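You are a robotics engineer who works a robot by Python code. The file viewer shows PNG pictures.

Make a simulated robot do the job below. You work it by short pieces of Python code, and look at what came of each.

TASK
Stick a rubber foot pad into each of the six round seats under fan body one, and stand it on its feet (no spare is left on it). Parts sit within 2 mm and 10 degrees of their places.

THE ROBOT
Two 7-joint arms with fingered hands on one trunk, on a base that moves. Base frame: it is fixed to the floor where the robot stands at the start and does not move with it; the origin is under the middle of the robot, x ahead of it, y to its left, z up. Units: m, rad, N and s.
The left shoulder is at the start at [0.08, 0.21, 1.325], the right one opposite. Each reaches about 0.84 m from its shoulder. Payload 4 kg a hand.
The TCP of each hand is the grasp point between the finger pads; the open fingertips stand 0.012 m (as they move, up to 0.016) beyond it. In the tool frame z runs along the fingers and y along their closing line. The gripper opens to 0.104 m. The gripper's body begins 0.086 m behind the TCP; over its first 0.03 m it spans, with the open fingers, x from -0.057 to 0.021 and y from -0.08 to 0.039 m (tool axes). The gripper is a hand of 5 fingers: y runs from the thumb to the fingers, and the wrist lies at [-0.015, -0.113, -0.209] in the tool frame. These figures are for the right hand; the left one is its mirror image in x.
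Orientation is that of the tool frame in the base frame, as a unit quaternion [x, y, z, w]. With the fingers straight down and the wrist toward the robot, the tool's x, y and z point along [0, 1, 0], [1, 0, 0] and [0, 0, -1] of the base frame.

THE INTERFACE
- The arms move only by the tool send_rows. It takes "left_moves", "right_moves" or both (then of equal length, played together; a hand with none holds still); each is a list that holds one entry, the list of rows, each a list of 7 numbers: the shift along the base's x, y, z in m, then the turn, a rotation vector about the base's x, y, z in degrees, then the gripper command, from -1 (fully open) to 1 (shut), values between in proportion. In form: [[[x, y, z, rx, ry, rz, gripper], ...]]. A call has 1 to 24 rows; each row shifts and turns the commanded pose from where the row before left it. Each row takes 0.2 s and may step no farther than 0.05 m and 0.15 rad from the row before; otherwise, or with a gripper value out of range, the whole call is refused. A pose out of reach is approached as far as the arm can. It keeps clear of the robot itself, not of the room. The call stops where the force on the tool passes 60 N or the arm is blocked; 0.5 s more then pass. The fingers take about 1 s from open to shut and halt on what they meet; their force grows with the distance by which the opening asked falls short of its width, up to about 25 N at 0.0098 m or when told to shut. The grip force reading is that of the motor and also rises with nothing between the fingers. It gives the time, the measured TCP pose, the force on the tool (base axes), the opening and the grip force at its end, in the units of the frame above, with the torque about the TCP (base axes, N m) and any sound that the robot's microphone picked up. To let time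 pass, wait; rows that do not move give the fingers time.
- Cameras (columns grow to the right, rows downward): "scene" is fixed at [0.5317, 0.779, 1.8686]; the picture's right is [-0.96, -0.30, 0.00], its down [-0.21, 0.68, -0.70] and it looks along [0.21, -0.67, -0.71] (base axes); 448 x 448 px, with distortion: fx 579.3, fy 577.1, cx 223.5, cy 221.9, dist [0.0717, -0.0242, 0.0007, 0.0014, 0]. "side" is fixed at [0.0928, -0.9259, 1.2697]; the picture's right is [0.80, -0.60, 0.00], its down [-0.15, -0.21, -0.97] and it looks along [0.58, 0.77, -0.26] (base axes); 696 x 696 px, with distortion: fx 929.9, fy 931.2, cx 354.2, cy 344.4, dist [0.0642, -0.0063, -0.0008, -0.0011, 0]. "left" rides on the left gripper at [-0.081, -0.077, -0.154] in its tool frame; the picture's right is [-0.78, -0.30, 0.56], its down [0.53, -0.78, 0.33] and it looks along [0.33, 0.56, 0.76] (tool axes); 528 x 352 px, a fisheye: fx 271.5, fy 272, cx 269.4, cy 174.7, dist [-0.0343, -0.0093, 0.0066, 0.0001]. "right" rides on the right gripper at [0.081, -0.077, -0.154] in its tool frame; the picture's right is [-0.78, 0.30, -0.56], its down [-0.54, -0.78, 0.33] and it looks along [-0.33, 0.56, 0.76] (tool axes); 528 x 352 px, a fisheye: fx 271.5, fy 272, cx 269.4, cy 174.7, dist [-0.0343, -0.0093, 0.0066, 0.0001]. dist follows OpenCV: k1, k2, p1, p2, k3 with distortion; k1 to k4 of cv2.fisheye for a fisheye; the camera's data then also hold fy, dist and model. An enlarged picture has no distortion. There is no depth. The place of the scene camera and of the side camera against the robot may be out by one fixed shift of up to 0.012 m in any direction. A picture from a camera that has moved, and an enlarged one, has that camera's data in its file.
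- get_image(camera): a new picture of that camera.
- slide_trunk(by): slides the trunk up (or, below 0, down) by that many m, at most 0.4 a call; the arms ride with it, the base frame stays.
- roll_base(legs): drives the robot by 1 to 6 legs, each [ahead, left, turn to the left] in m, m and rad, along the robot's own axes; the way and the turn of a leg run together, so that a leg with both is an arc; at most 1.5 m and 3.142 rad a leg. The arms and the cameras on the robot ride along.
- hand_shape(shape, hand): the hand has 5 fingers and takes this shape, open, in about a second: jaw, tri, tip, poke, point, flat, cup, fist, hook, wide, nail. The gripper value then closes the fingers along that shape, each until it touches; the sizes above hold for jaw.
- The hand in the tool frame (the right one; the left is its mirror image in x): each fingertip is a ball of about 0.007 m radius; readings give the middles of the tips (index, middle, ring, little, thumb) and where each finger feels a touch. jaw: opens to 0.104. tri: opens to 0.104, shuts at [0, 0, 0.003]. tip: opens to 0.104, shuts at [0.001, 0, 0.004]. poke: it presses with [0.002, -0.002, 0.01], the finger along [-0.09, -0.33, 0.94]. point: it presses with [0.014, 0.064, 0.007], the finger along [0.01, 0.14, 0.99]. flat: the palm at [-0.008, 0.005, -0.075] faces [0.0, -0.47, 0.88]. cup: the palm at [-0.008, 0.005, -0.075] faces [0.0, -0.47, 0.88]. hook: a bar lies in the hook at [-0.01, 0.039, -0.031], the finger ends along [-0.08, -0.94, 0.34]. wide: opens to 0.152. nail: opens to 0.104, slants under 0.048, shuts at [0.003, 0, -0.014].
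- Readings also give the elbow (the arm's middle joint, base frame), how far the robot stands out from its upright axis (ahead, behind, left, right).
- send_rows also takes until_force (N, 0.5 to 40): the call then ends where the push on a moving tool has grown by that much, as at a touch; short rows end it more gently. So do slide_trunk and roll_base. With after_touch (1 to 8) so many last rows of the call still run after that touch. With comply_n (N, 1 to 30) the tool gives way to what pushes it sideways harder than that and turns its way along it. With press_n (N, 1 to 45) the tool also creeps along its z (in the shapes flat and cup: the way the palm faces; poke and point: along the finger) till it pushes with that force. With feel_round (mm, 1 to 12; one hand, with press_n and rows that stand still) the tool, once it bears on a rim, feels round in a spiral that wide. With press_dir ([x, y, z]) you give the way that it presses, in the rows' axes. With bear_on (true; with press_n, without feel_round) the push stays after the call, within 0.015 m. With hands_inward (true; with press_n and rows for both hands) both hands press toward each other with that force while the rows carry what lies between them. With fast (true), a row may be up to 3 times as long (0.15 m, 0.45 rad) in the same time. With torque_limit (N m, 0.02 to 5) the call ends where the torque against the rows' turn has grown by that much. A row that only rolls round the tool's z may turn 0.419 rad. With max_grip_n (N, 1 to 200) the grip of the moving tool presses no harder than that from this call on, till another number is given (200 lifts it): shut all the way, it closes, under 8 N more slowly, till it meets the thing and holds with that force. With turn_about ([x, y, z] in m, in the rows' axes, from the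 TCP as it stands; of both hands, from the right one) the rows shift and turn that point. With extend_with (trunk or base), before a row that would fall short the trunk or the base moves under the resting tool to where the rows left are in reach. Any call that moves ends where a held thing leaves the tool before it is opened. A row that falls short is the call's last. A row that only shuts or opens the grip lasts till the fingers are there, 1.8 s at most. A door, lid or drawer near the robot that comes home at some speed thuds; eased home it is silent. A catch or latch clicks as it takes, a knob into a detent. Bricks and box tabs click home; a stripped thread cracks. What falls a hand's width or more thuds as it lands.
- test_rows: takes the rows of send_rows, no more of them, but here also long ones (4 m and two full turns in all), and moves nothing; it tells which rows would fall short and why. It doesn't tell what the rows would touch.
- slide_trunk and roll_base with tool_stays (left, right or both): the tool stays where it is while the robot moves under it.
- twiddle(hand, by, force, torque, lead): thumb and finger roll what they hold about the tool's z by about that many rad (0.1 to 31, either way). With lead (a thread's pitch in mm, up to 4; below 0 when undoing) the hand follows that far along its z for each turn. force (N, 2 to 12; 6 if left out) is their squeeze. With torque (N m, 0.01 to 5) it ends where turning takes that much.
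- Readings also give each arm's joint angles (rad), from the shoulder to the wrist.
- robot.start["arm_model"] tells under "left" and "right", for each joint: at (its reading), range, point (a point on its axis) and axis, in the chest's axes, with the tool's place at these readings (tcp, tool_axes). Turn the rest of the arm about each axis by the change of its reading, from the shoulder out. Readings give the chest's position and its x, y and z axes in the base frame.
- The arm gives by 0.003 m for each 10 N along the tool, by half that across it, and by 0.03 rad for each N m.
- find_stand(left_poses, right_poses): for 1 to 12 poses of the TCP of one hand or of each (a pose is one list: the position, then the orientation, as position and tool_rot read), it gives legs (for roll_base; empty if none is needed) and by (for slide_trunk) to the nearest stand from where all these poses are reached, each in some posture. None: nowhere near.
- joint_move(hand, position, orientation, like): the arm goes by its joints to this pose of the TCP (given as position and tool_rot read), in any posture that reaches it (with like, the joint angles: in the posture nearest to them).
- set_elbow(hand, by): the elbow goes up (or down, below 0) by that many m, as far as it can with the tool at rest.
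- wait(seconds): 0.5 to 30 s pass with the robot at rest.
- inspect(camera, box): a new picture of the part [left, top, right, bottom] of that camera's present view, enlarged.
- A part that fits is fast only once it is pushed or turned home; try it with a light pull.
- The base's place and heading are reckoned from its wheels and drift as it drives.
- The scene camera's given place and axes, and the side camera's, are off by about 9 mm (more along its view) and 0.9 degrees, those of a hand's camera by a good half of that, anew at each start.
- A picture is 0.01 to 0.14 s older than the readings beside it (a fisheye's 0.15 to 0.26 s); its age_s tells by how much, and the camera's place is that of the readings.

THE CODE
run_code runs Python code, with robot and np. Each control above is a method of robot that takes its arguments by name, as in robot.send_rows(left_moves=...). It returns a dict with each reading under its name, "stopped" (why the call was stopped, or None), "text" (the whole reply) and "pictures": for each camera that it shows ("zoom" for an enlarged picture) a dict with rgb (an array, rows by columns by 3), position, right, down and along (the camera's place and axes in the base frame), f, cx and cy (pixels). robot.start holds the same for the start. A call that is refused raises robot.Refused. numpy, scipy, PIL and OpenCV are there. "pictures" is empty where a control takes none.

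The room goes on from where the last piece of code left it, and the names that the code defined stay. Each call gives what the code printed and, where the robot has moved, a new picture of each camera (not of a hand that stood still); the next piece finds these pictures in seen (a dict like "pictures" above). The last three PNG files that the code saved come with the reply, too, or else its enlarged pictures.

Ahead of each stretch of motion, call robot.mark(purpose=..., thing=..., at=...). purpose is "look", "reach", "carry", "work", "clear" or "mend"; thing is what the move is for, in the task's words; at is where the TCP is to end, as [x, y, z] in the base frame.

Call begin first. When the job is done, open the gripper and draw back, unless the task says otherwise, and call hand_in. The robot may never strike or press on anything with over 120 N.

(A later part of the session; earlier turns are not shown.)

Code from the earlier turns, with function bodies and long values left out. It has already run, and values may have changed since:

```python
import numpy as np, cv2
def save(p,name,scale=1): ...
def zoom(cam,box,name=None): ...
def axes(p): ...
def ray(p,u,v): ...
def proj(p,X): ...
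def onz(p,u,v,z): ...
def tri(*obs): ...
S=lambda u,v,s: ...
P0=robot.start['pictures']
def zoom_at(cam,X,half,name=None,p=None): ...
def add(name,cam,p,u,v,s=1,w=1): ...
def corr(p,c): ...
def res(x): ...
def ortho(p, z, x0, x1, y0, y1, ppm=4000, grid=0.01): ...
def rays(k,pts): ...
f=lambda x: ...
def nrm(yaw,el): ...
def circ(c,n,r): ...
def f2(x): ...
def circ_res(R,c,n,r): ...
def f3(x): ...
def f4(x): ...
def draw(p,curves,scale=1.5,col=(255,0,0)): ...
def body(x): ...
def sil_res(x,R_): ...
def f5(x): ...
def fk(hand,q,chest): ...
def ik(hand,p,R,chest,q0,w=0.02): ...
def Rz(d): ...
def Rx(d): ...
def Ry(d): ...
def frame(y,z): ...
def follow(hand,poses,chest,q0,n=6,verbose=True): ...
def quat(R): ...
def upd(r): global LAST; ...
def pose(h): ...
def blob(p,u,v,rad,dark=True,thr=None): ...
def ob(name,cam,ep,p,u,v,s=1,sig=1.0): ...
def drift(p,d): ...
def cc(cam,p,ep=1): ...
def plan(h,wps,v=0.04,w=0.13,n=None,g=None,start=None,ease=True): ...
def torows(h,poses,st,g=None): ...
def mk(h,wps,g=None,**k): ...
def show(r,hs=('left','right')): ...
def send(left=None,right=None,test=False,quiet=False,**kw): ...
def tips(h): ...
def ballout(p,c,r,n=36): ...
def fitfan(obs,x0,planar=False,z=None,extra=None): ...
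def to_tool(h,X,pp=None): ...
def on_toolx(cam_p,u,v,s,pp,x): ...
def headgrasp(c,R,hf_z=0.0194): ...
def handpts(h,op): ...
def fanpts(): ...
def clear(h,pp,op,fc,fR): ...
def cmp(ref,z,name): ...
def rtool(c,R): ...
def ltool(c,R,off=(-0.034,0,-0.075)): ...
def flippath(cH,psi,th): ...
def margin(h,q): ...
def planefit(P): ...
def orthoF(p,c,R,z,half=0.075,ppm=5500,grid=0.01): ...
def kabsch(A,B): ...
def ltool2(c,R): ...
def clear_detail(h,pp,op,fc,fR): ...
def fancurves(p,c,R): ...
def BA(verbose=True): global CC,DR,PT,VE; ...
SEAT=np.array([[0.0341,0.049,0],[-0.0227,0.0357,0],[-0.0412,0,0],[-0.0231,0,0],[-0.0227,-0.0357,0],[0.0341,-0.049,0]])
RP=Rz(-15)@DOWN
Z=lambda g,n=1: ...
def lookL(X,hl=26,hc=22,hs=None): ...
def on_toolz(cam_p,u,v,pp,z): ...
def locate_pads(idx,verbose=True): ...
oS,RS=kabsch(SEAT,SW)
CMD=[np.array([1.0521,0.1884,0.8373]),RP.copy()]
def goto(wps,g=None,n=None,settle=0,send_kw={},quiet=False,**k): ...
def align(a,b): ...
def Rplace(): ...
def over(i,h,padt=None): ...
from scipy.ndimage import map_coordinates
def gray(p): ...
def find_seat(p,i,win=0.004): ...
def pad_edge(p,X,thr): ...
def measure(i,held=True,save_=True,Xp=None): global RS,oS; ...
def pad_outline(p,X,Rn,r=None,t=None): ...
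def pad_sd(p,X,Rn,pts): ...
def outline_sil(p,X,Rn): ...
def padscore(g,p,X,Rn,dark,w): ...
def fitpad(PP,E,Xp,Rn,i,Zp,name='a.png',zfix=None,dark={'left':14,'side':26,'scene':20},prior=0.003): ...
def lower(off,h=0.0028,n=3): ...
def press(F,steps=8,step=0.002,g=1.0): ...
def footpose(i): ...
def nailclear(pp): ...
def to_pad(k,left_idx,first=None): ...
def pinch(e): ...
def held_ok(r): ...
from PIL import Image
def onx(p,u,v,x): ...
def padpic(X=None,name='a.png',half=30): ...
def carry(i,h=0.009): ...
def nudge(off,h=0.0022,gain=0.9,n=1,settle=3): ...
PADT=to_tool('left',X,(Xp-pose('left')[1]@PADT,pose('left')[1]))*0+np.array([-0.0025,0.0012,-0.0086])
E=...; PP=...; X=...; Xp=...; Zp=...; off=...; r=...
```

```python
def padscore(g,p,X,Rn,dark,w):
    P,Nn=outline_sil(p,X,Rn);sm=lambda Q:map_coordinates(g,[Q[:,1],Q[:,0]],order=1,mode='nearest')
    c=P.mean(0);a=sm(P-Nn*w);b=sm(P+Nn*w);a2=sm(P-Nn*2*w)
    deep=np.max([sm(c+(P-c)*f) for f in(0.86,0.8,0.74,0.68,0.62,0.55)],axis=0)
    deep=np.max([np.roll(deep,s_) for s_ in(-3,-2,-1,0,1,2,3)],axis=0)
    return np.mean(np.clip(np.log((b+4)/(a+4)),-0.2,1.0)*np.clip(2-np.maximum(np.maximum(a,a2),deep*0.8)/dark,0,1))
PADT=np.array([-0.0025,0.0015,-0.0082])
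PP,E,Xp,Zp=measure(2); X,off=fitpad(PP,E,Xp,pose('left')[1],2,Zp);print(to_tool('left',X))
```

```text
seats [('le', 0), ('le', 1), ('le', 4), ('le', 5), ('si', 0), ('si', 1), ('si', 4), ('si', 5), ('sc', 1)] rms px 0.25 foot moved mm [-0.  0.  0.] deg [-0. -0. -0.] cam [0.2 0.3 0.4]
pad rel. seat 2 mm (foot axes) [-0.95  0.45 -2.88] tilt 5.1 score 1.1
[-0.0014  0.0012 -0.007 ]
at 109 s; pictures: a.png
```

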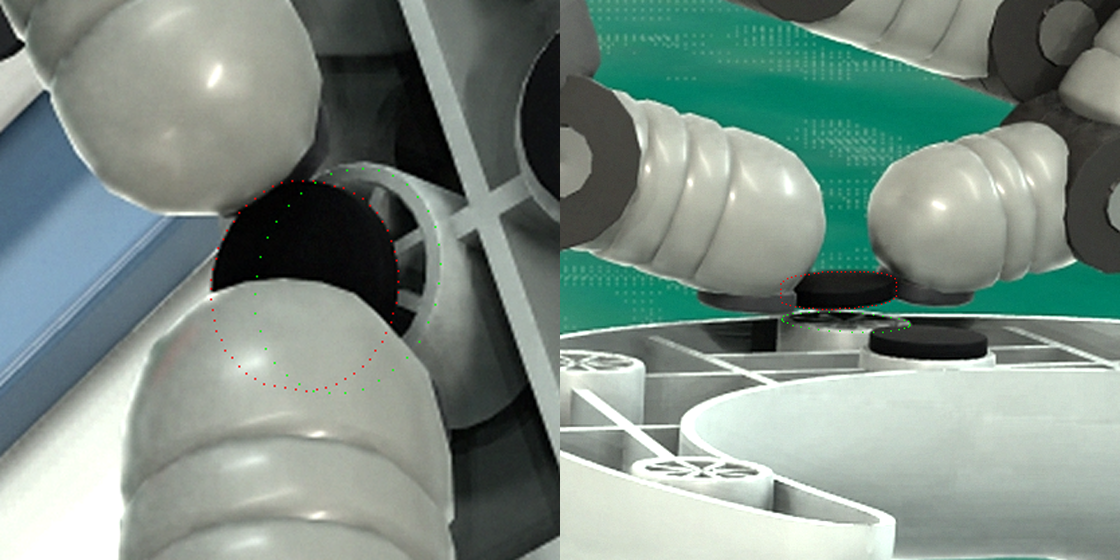

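```python
r=nudge(off,0.0018,gain=0.8)
PADT=np.array([-0.0018,0.0012,-0.0076])
PP,E,Xp,Zp=measure(2); X,off=fitpad(PP,E,Xp,pose('left')[1],2,Zp);print(to_tool('left',X))
if np.hypot(*off[:2])<0.0011 and off[2]>-0.0032:
    r=send(left=Z(0.68,4),quiet=True);print('released',r['left_opening'])
    PP,E,Xp,Zp=measure(2,held=False); X,off=fitpad(PP,E,Xp,RS,2,Zp,name='b.png')
```

```text
F [0.11, -0.19, -0.28] pose-CMD [-0.7  1.6  2.1]
seats [('le', 0), ('le', 1), ('le', 4), ('le', 5), ('si', 0), ('si', 1), ('si', 4), ('si', 5), ('sc', 1)] rms px 0.23 foot moved mm [ 0.  0. -0.] deg [0.  0.  0.1] cam [-0.2 -0.2 -0.3]
pad rel. seat 2 mm (foot axes) [-0.82  0.76 -2.05] tilt 7.5 score 0.93
[-0.0028  0.002  -0.0075]
at 110 s; pictures: scene, side, a.png
```

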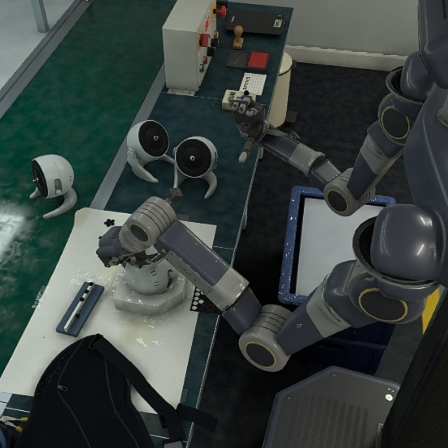

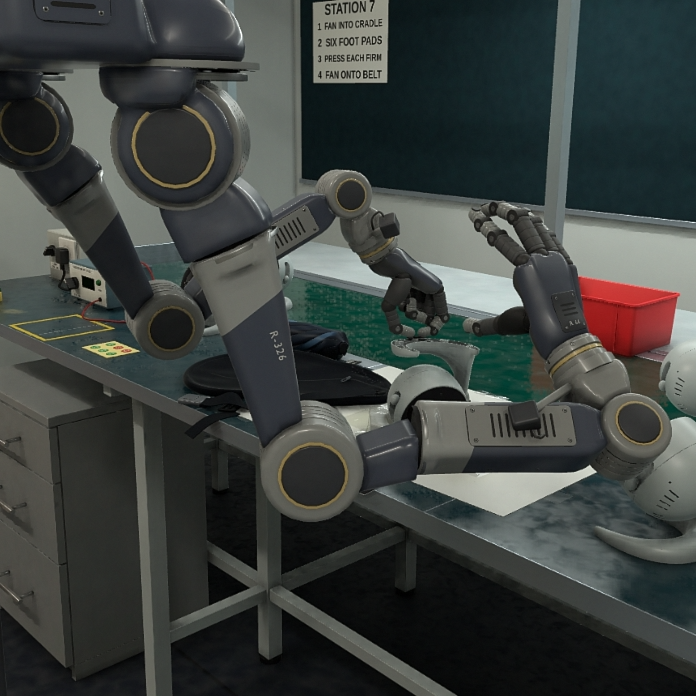

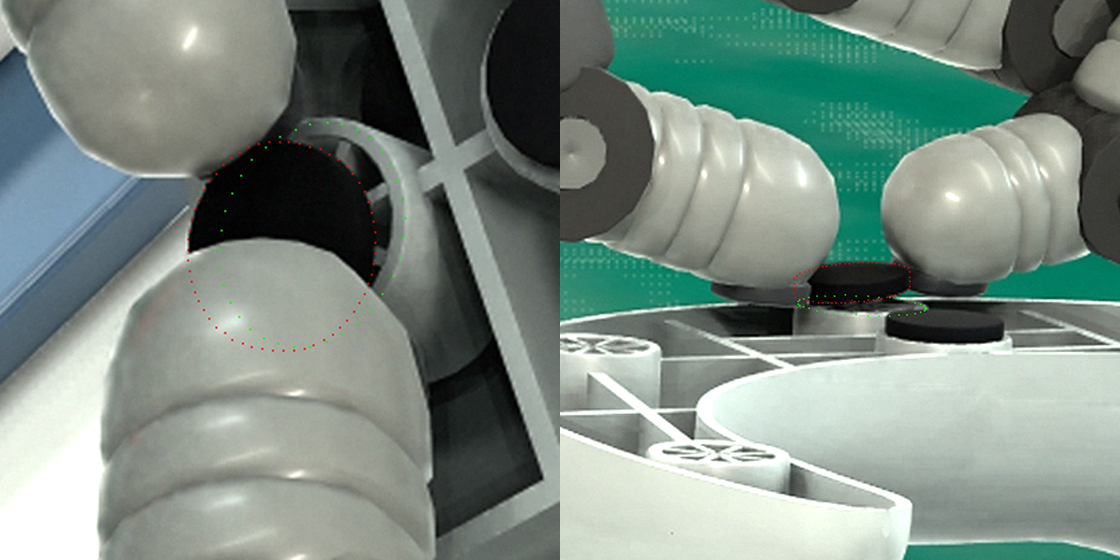

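```python
r=send(left=Z(0.68,4),quiet=True);print('released',r['left_opening'],r['left_mean force'])
PP,E,Xp,Zp=measure(2,held=False); X,off=fitpad(PP,E,Xp,RS,2,Zp,name='b.png')
```

```text
released 0.0165 [0.26, -0.01, -0.04]
seats [('le', 0), ('le', 1), ('le', 4), ('le', 5), ('si', 0), ('si', 1), ('si', 4), ('si', 5), ('sc', 1)] rms px 0.27 foot moved mm [-0. -0.  0.] deg [-0.  0. -0.] cam [-0.2 -0.1 -0.3]
pad rel. seat 2 mm (foot axes) [-0.85  1.26 -0.92] tilt 0.4 score 1.57
at 112 s; pictures: scene, left, side, b.png
```

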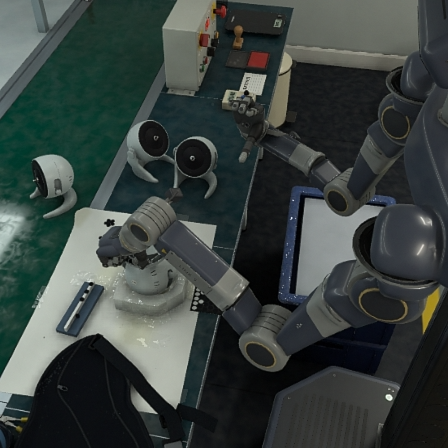

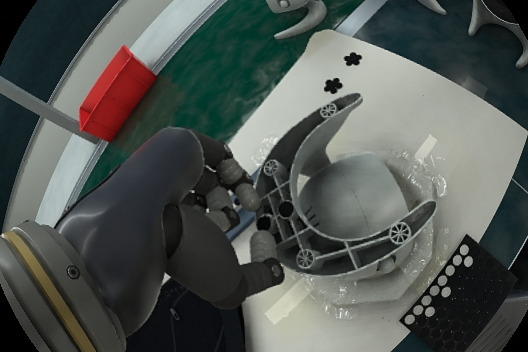

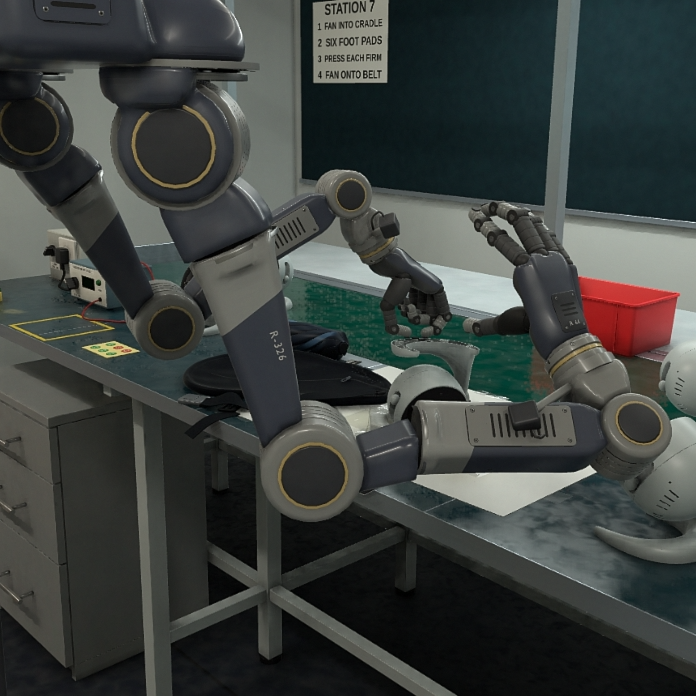

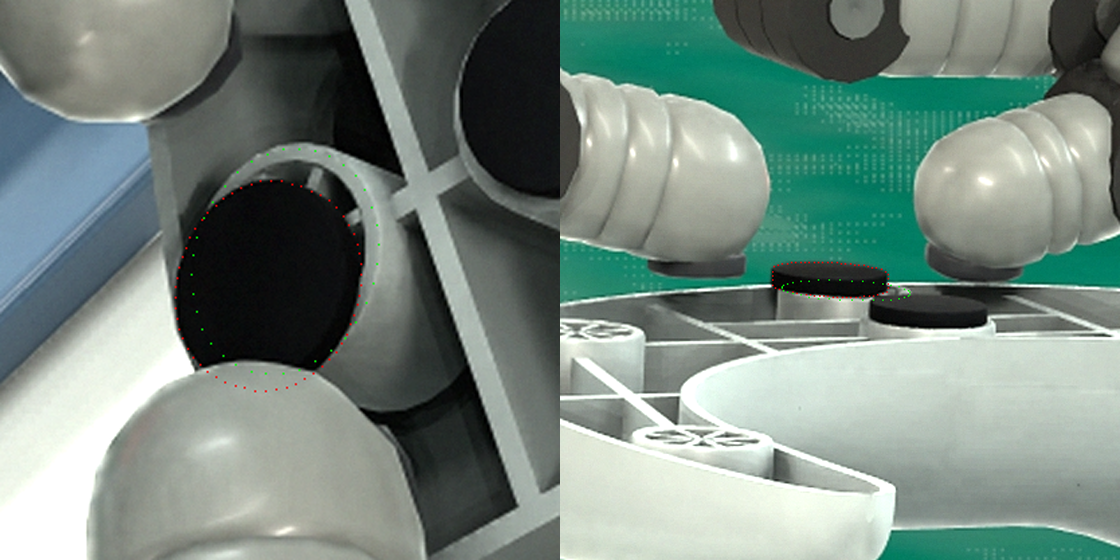

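```python
robot.mark(purpose='work',thing='rubber foot pad',at=list(CMD[0]))
pb=pose('left')[0].copy()
r=goto([(CMD[0]+RS@np.array([0.0003,-0.0024,0.0009]),CMD[1])],n=1,g=0.68,settle=3,quiet=True)
print('moved (foot axes) mm',np.round(RS.T@(pose('left')[0]-pb)*1e3,1),r['left_mean force'])
PP,E,Xp,Zp=measure(2,held=False); X,off=fitpad(PP,E,Xp,RS,2,Zp,name='b.png')
```

```text
moved (foot axes) mm [ 2.  -3.1  1. ] [0.12, -0.08, 0.1]
seats [('le', 0), ('le', 1), ('le', 4), ('le', 5), ('si', 0), ('si', 1), ('si', 4), ('si', 5), ('sc', 1)] rms px 0.29 foot moved mm [-0.1 -0.1  0. ] deg [-0. -0. -0.] cam [ 1.4  0.2 -0.4]
pad rel. seat 2 mm (foot axes) [-0.86  1.26 -0.94] tilt 0.5 score 1.28
at 113 s; pictures: scene, side, b.png
```

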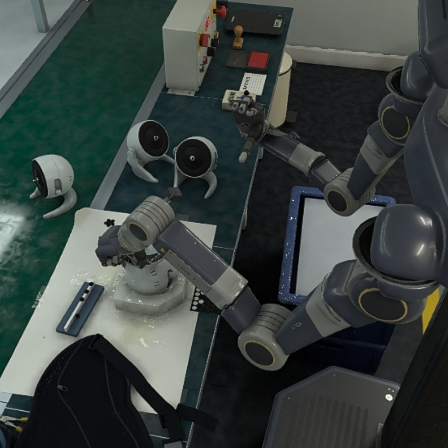

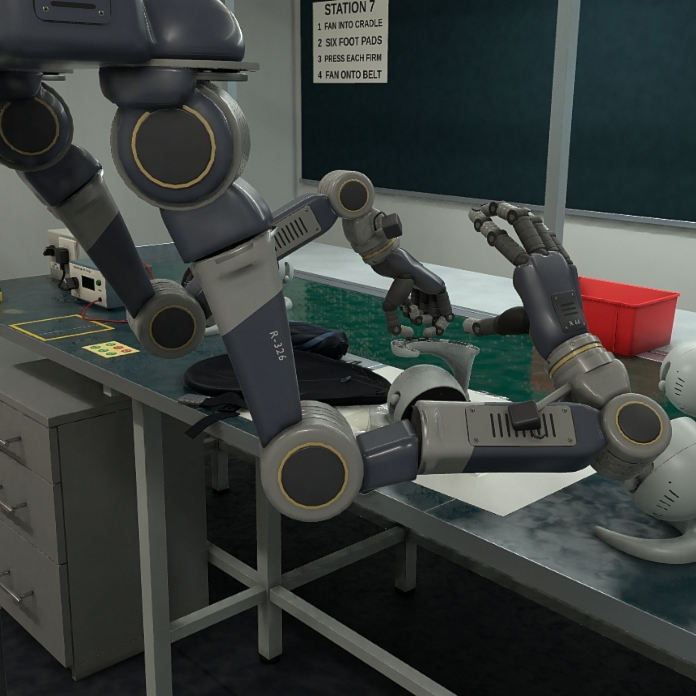

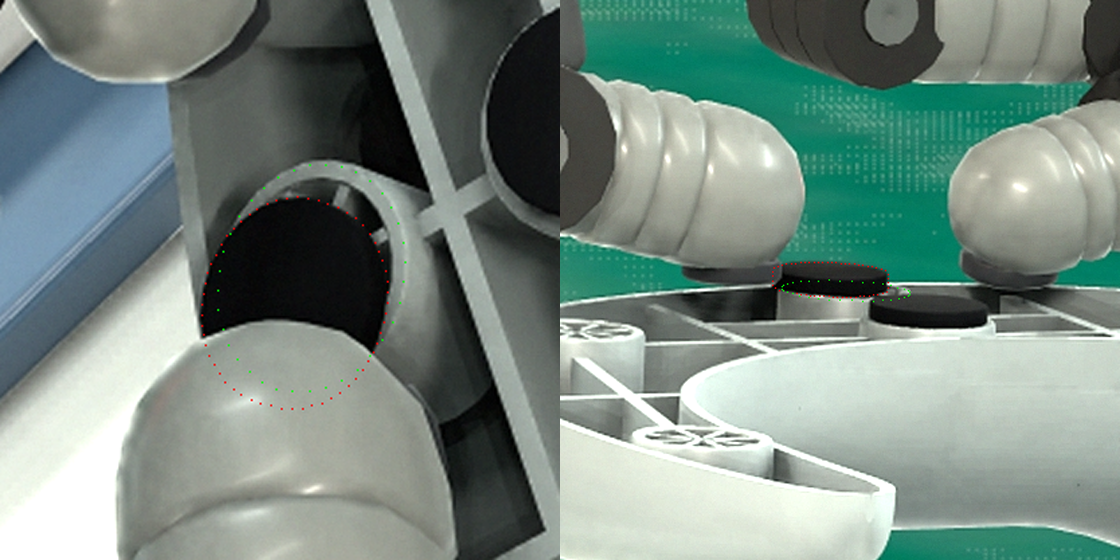

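```python
r=send(left=Z(0.76,3),quiet=True);print(r['left_opening'],r.get('left_touch'),r['left_mean force'])
PP,E,Xp,Zp=measure(2,held=False); X,off=fitpad(PP,E,Xp,RS,2,Zp,name='b.png')
```

```text
0.0121 None [-0.09, -0.05, -0.29]
seats [('le', 0), ('le', 1), ('le', 4), ('le', 5), ('si', 0), ('si', 1), ('si', 4), ('si', 5), ('sc', 1)] rms px 0.26 foot moved mm [ 0.1  0.1 -0. ] deg [-0.  0. -0.] cam [ 1.2  0.3 -0.2]
pad rel. seat 2 mm (foot axes) [-0.81  1.33 -0.95] tilt 0.3 score 1.06
at 114 s; pictures: scene, left, side, b.png
```

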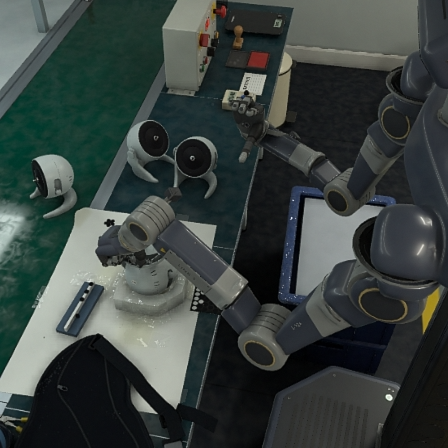

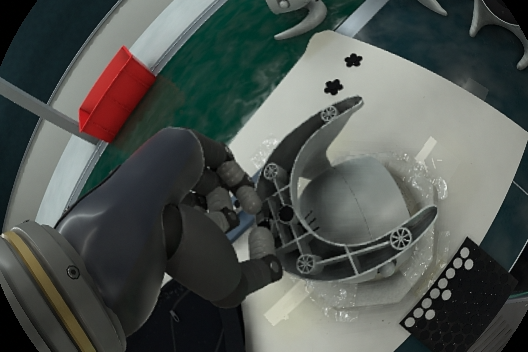

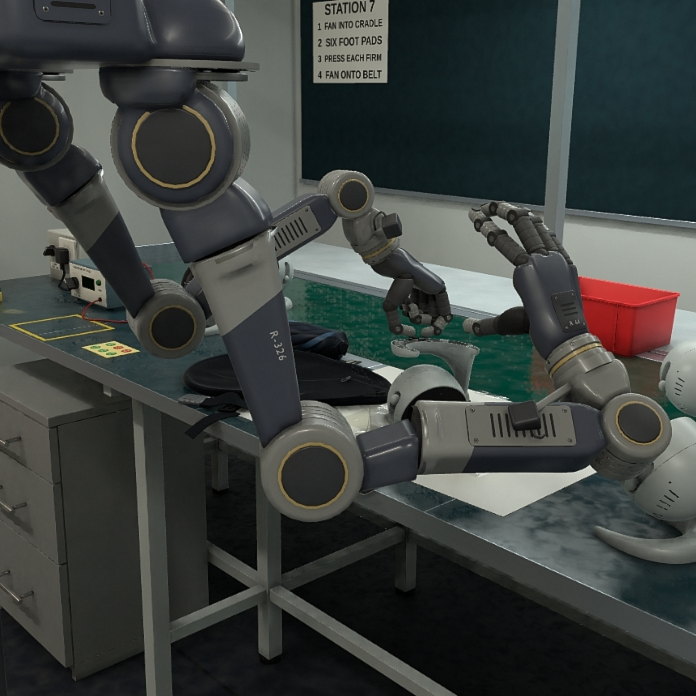

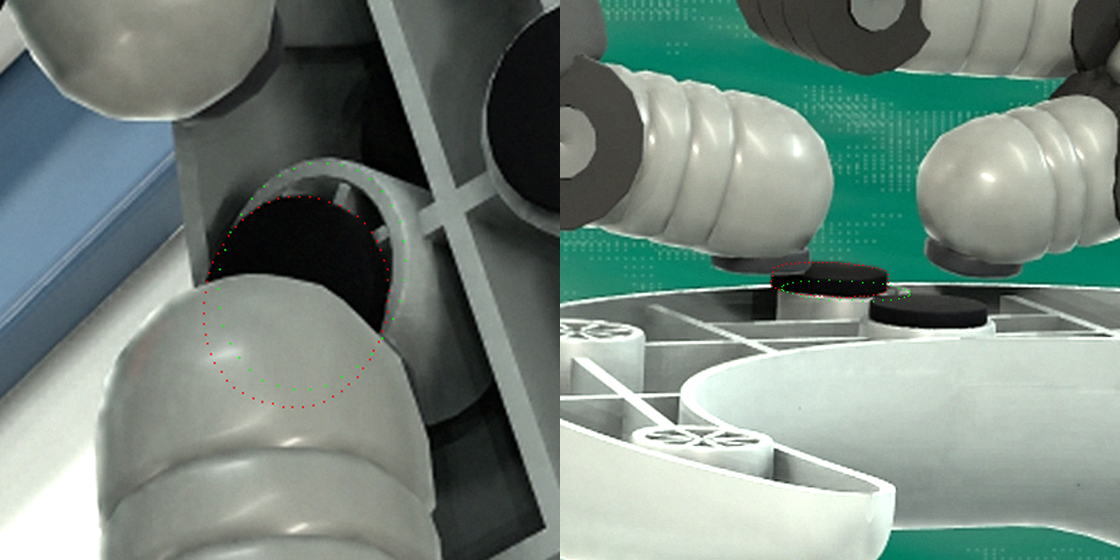

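```python
pb=pose('left')[0].copy()
d=RS@np.array([-0.0003,0.0002,0.0015])
r=send(left=Z(0.68,2)+[[*d,0,0,0,0.68]]+Z(0.68,3),quiet=True);CMD[0]=CMD[0]+d
print('moved (foot axes) mm',np.round(RS.T@(pose('left')[0]-pb)*1e3,1),r['left_mean force'],r.get('left_touch'))
PP,E,Xp,Zp=measure(2,held=False); X,off=fitpad(PP,E,Xp,RS,2,Zp,name='b.png')
```

```text
moved (foot axes) mm [0.5 0.2 0.1] [0.25, 0.09, 0.28] None
seats [('le', 0), ('le', 1), ('le', 4), ('le', 5), ('si', 0), ('si', 1), ('si', 4), ('si', 5), ('sc', 1)] rms px 0.24 foot moved mm [-0.1 -0.1  0. ] deg [ 0.  0. -0.] cam [ 0.4 -0.7  0.2]
pad rel. seat 2 mm (foot axes) [-0.87  1.27 -0.96] tilt 0.2 score 1.5
at 116 s; pictures: scene, left, side, b.png
```

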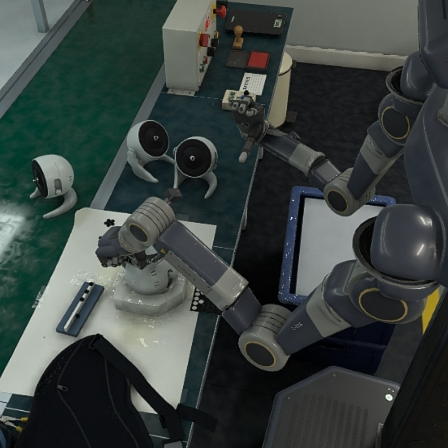

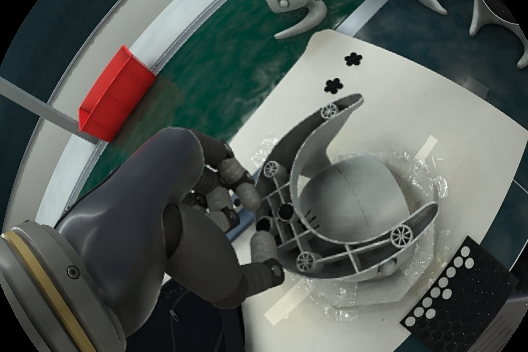

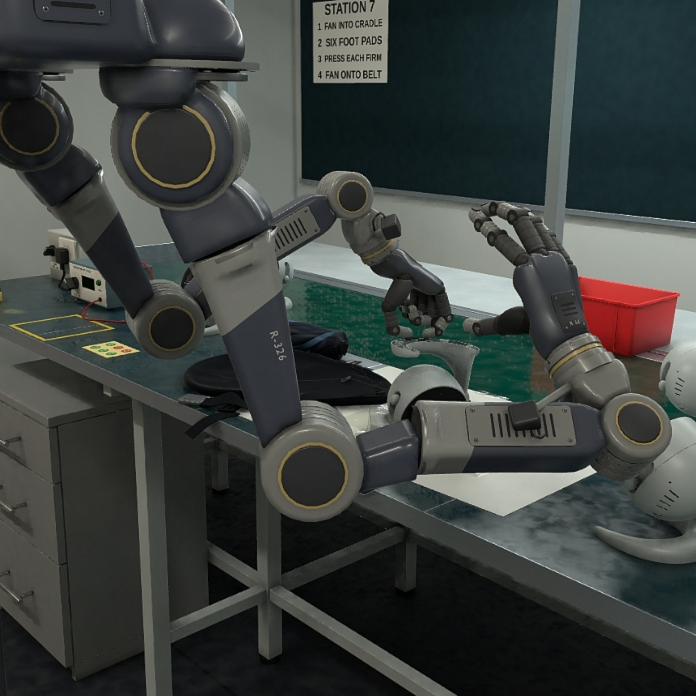

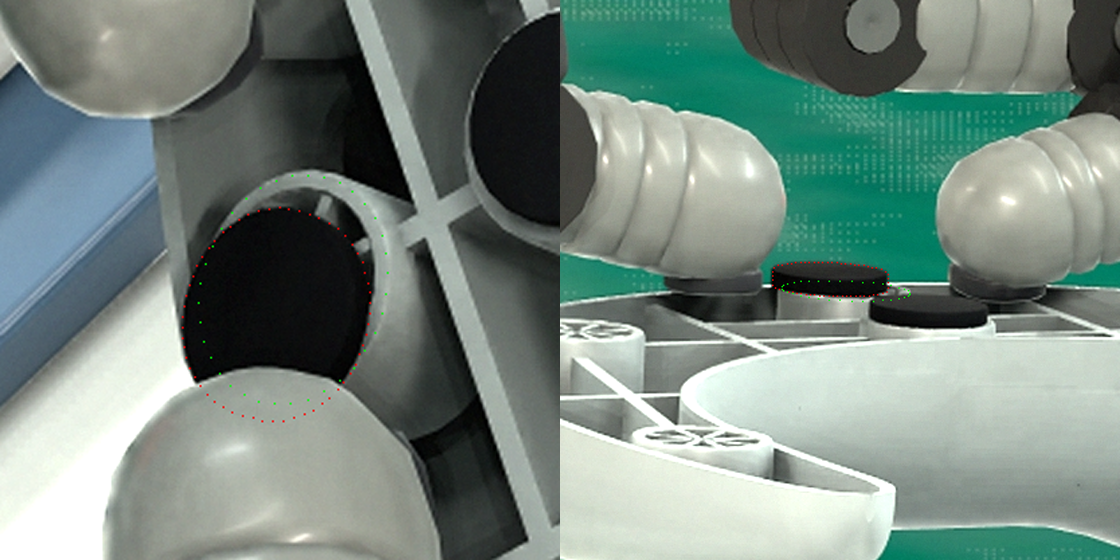

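```python
r=send(left=Z(0.785,3),quiet=True);print(r['left_opening'],r.get('left_touch'),r['left_mean force'])
PP,E,Xp,Zp=measure(2,held=False); X,off=fitpad(PP,E,Xp,RS,2,Zp,name='b.png')
```

```text
0.0108 None [0.1, -0.02, 0.09]
seats [('le', 0), ('le', 1), ('le', 4), ('le', 5), ('si', 0), ('si', 1), ('si', 4), ('si', 5), ('sc', 1)] rms px 0.26 foot moved mm [ 0.1  0.1 -0. ] deg [ 0. -0.  0.] cam [ 0.4 -0.6  0.1]
pad rel. seat 2 mm (foot axes) [-0.98  0.18 -1.  ] tilt 2.4 score 1.12
at 117 s; pictures: scene, left, side, b.png
```

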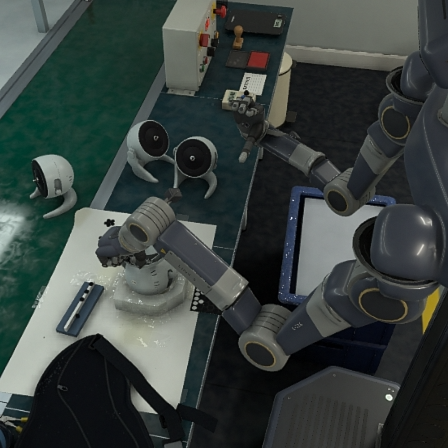

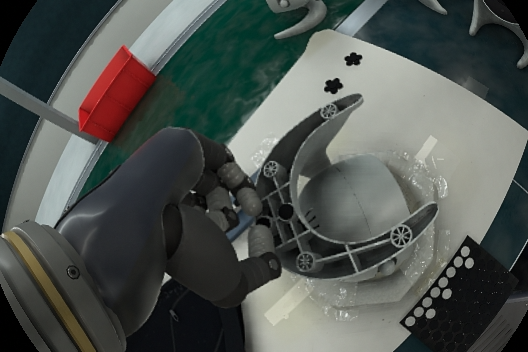

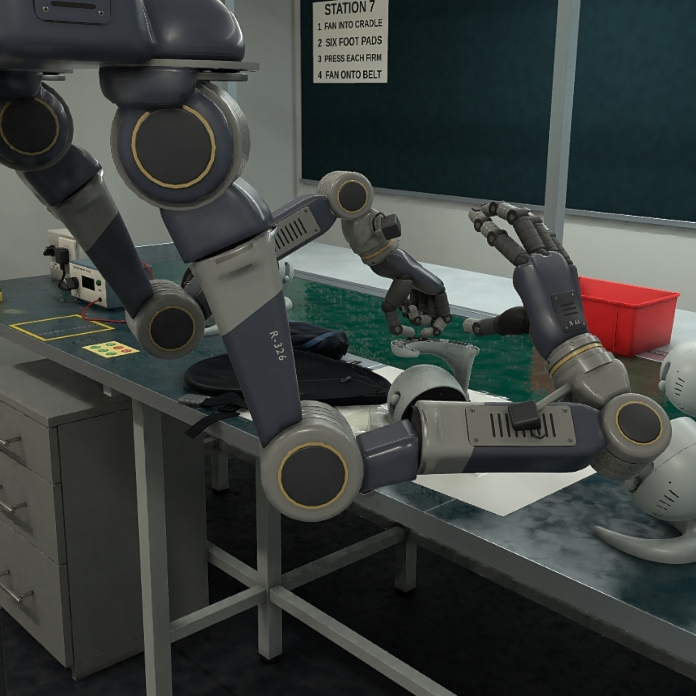

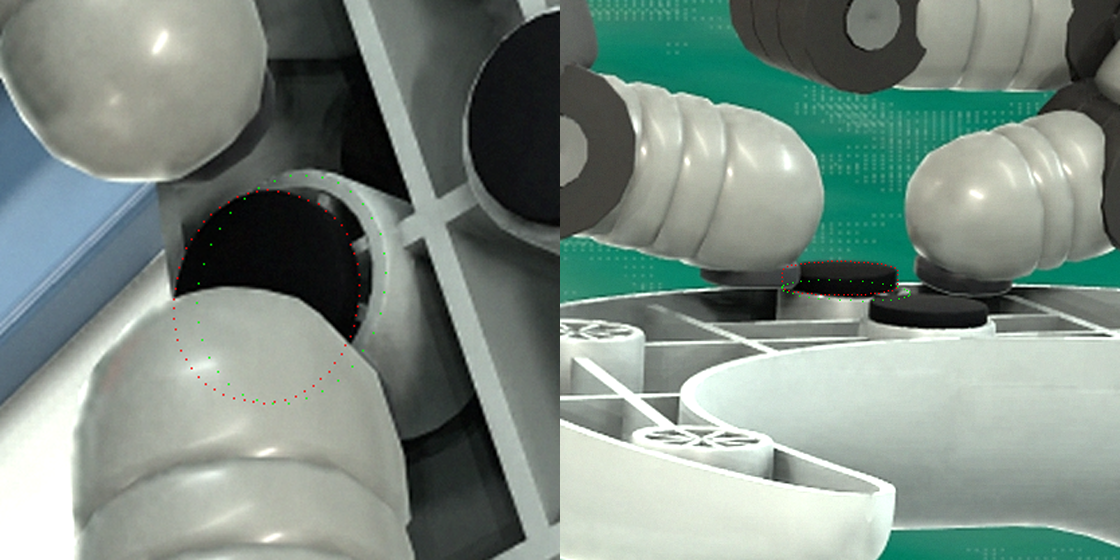

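```python
robot.mark(purpose='work',thing='rubber foot pad',at=list(CMD[0]))
def frow(d,g): 
    d=RS@np.array(d,float);CMD[0]=CMD[0]+d;return [*map(float,d),0,0,0,g]
rows=Z(0.70,2)+[frow([0,0,-0.003],0.70),frow([0,0.0012,-0.003],0.70),frow([0,0,0],1.0),frow([0,0,0],1.0),frow([0,0,0],1.0)]
rows+=[frow([0,0,0.003],1.0) for _ in range(5)]+Z(1.0,3)
r=send(left=rows,max_grip_n=10,quiet=True);print(r['stopped'],r['left_mean force'],r['left_opening'],r.get('left_touch'),np.round((pose('left')[0]-CMD[0])*1e3,1))
def sidepic(i,name='a.png',half=40):
    z=zoom_at('side',oS+RS@SEAT[i],half,None,cc('side',P0['side']))
    Image.fromarray(np.clip(z['rgb']*1.8,0,255).astype(np.uint8)).save(name)
sidepic(2)
```

```text
None [-0.32, 4.81, 12.04] 0.0001 None [2.8 3.2 9.4]
at 121 s; pictures: scene, left, side, a.png
```

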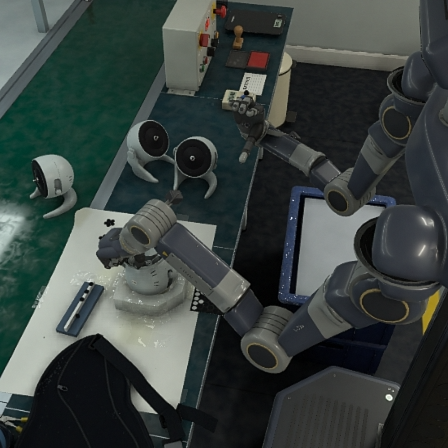

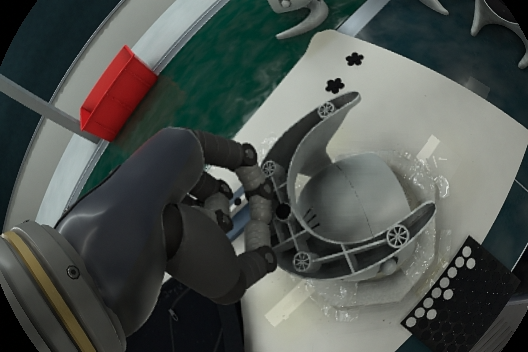

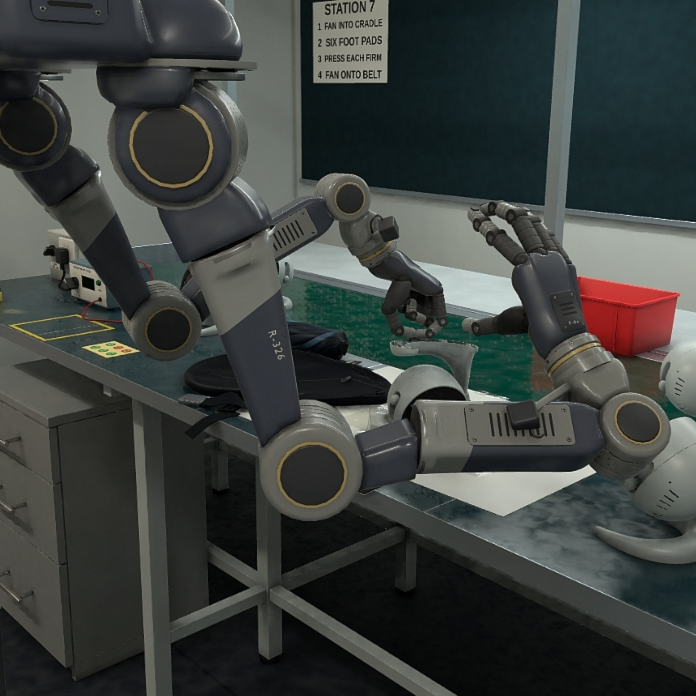

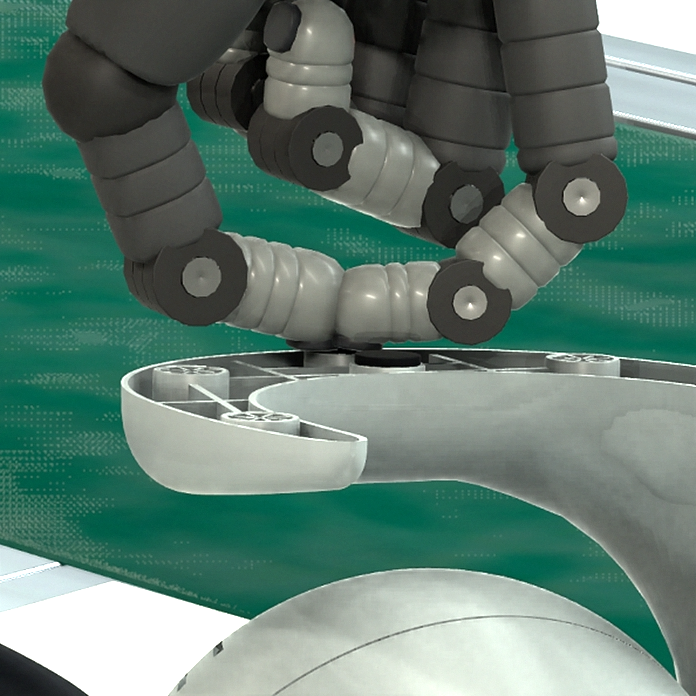

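```python
sidepic(2,'a.png',16)
oS_before,RS_before=oS.copy(),RS.copy()
PP,E,Xp,Zp=measure(2,held=False)
```

```text
seats [('le', 0), ('le', 1), ('le', 4), ('le', 5), ('sc', 1)] rms px 0.14 foot moved mm [ 0.4  3.  -0.2] deg [-2.  -0.1  0. ] cam [ 0.   0.3 -0.6]
at 121 s; pictures: a.png
```

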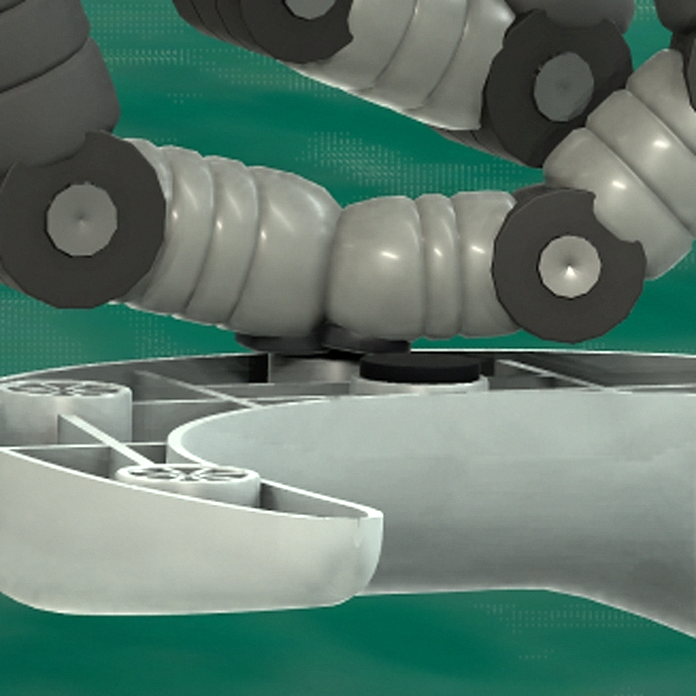

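```python
rows=[frow([0.0015,0,0.0015],1.0),frow([0.001,0,0.0015],1.0)]+Z(1.0,3)
r=send(left=rows,quiet=True);print(r['stopped'],r['left_mean force'],RS.T@np.array(r['left_mean force']),np.round((pose('left')[0]-CMD[0])*1e3,1))
sidepic(2,'a.png',16)
rows=[frow([-0.001,0,-0.005],1.0),frow([-0.0015,0,-0.007],1.0),frow([0,0,-0.007],1.0),frow([0,0,-0.005],0.62)]+Z(0.62,3)
r=send(left=rows,quiet=True);print(r['stopped'],r['left_mean force'],np.round((pose('left')[0]-CMD[0])*1e3,1))
PP,E,Xp,Zp=measure(2,held=False)
PP,E,Xp,Zp=measure(2,held=False); X,off=fitpad(PP,E,Xp,RS,2,Zp,name='b.png')
```

```text
None [0.14, 5.52, 7.8] [-4.4212  1.7634 -8.287 ] [1.  1.9 6. ]
None [-0.12, 0.23, -0.05] [1.5 0.4 2.3]
numpy/_core/fromnumeric.py:3860: RuntimeWarning: Mean of empty slice.
  return _methods._mean(a, axis=axis, dtype=dtype,
numpy/_core/_methods.py:144: RuntimeWarning: invalid value encountered in scalar divide
  ret = ret.dtype.type(ret / rcount)
seats [] rms px nan foot moved mm [0. 0. 0.] deg [0. 0. 0.] cam [0. 0. 0.]
seats [] rms px nan foot moved mm [0. 0. 0.] deg [0. 0. 0.] cam [0. 0. 0.]
pad rel. seat 2 mm (foot axes) [-2.52  2.01 -1.42] tilt 2.2 score 0.05
at 124 s; pictures: scene, left, side, a.png, b.png
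```

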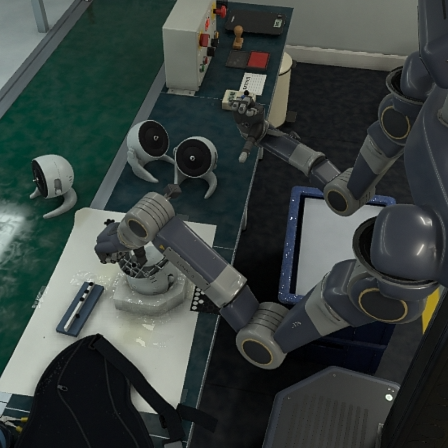

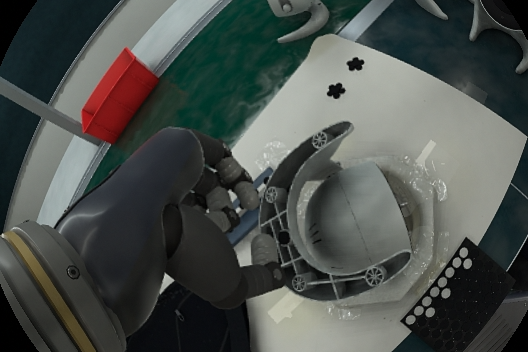

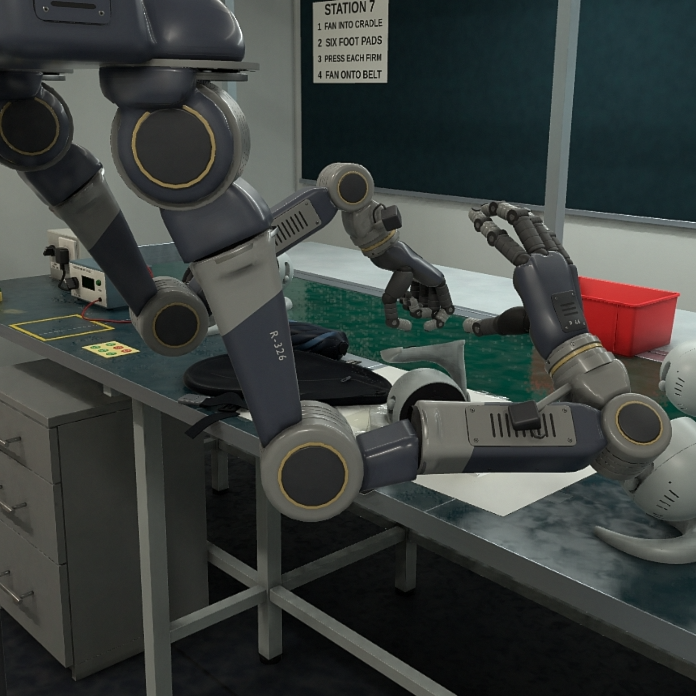

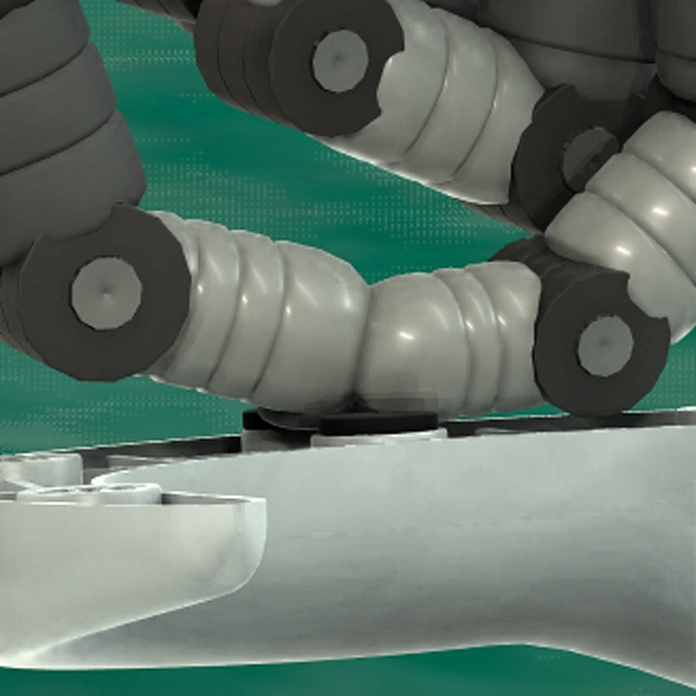

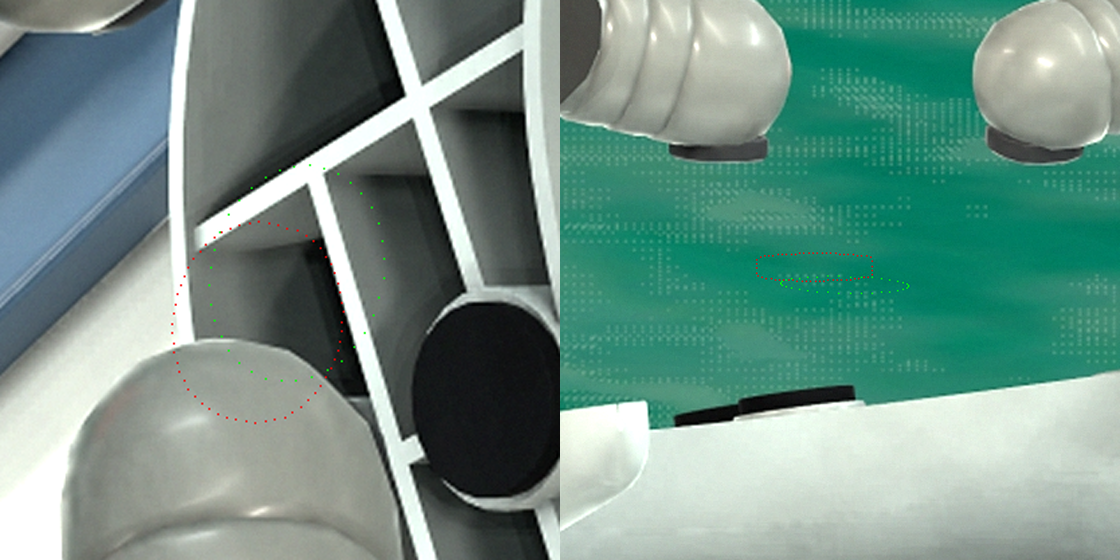

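```python
zL=zoom('left',[235,105,435,315]);zS=zoom('side',[365,310,495,440]);zC=zoom('scene',[95,210,205,320])
Image.fromarray(cv2.resize(np.clip(zL['rgb']*1.6,0,255).astype(np.uint8),None,fx=2,fy=2,interpolation=cv2.INTER_CUBIC)).save('a.png')
Image.fromarray(np.clip(zS['rgb']*1.6,0,255).astype(np.uint8)).save('b.png')
Image.fromarray(cv2.resize(np.clip(zC['rgb']*1.6,0,255).astype(np.uint8),None,fx=2,fy=2,interpolation=cv2.INTER_CUBIC)).save('c.png')
print(zL['rgb'].shape,zS['rgb'].shape,zC['rgb'].shape, oS_before,RS_before)
```

```text
(528, 528, 3) (696, 696, 3) (448, 448, 3) [0.9315 0.028  0.9265] [[-0.2668 -0.9604 -0.0801]
 [-0.9602  0.272  -0.0632]
 [ 0.0825  0.06   -0.9948]]
at 124 s; pictures: a.png, b.png, c.png
```

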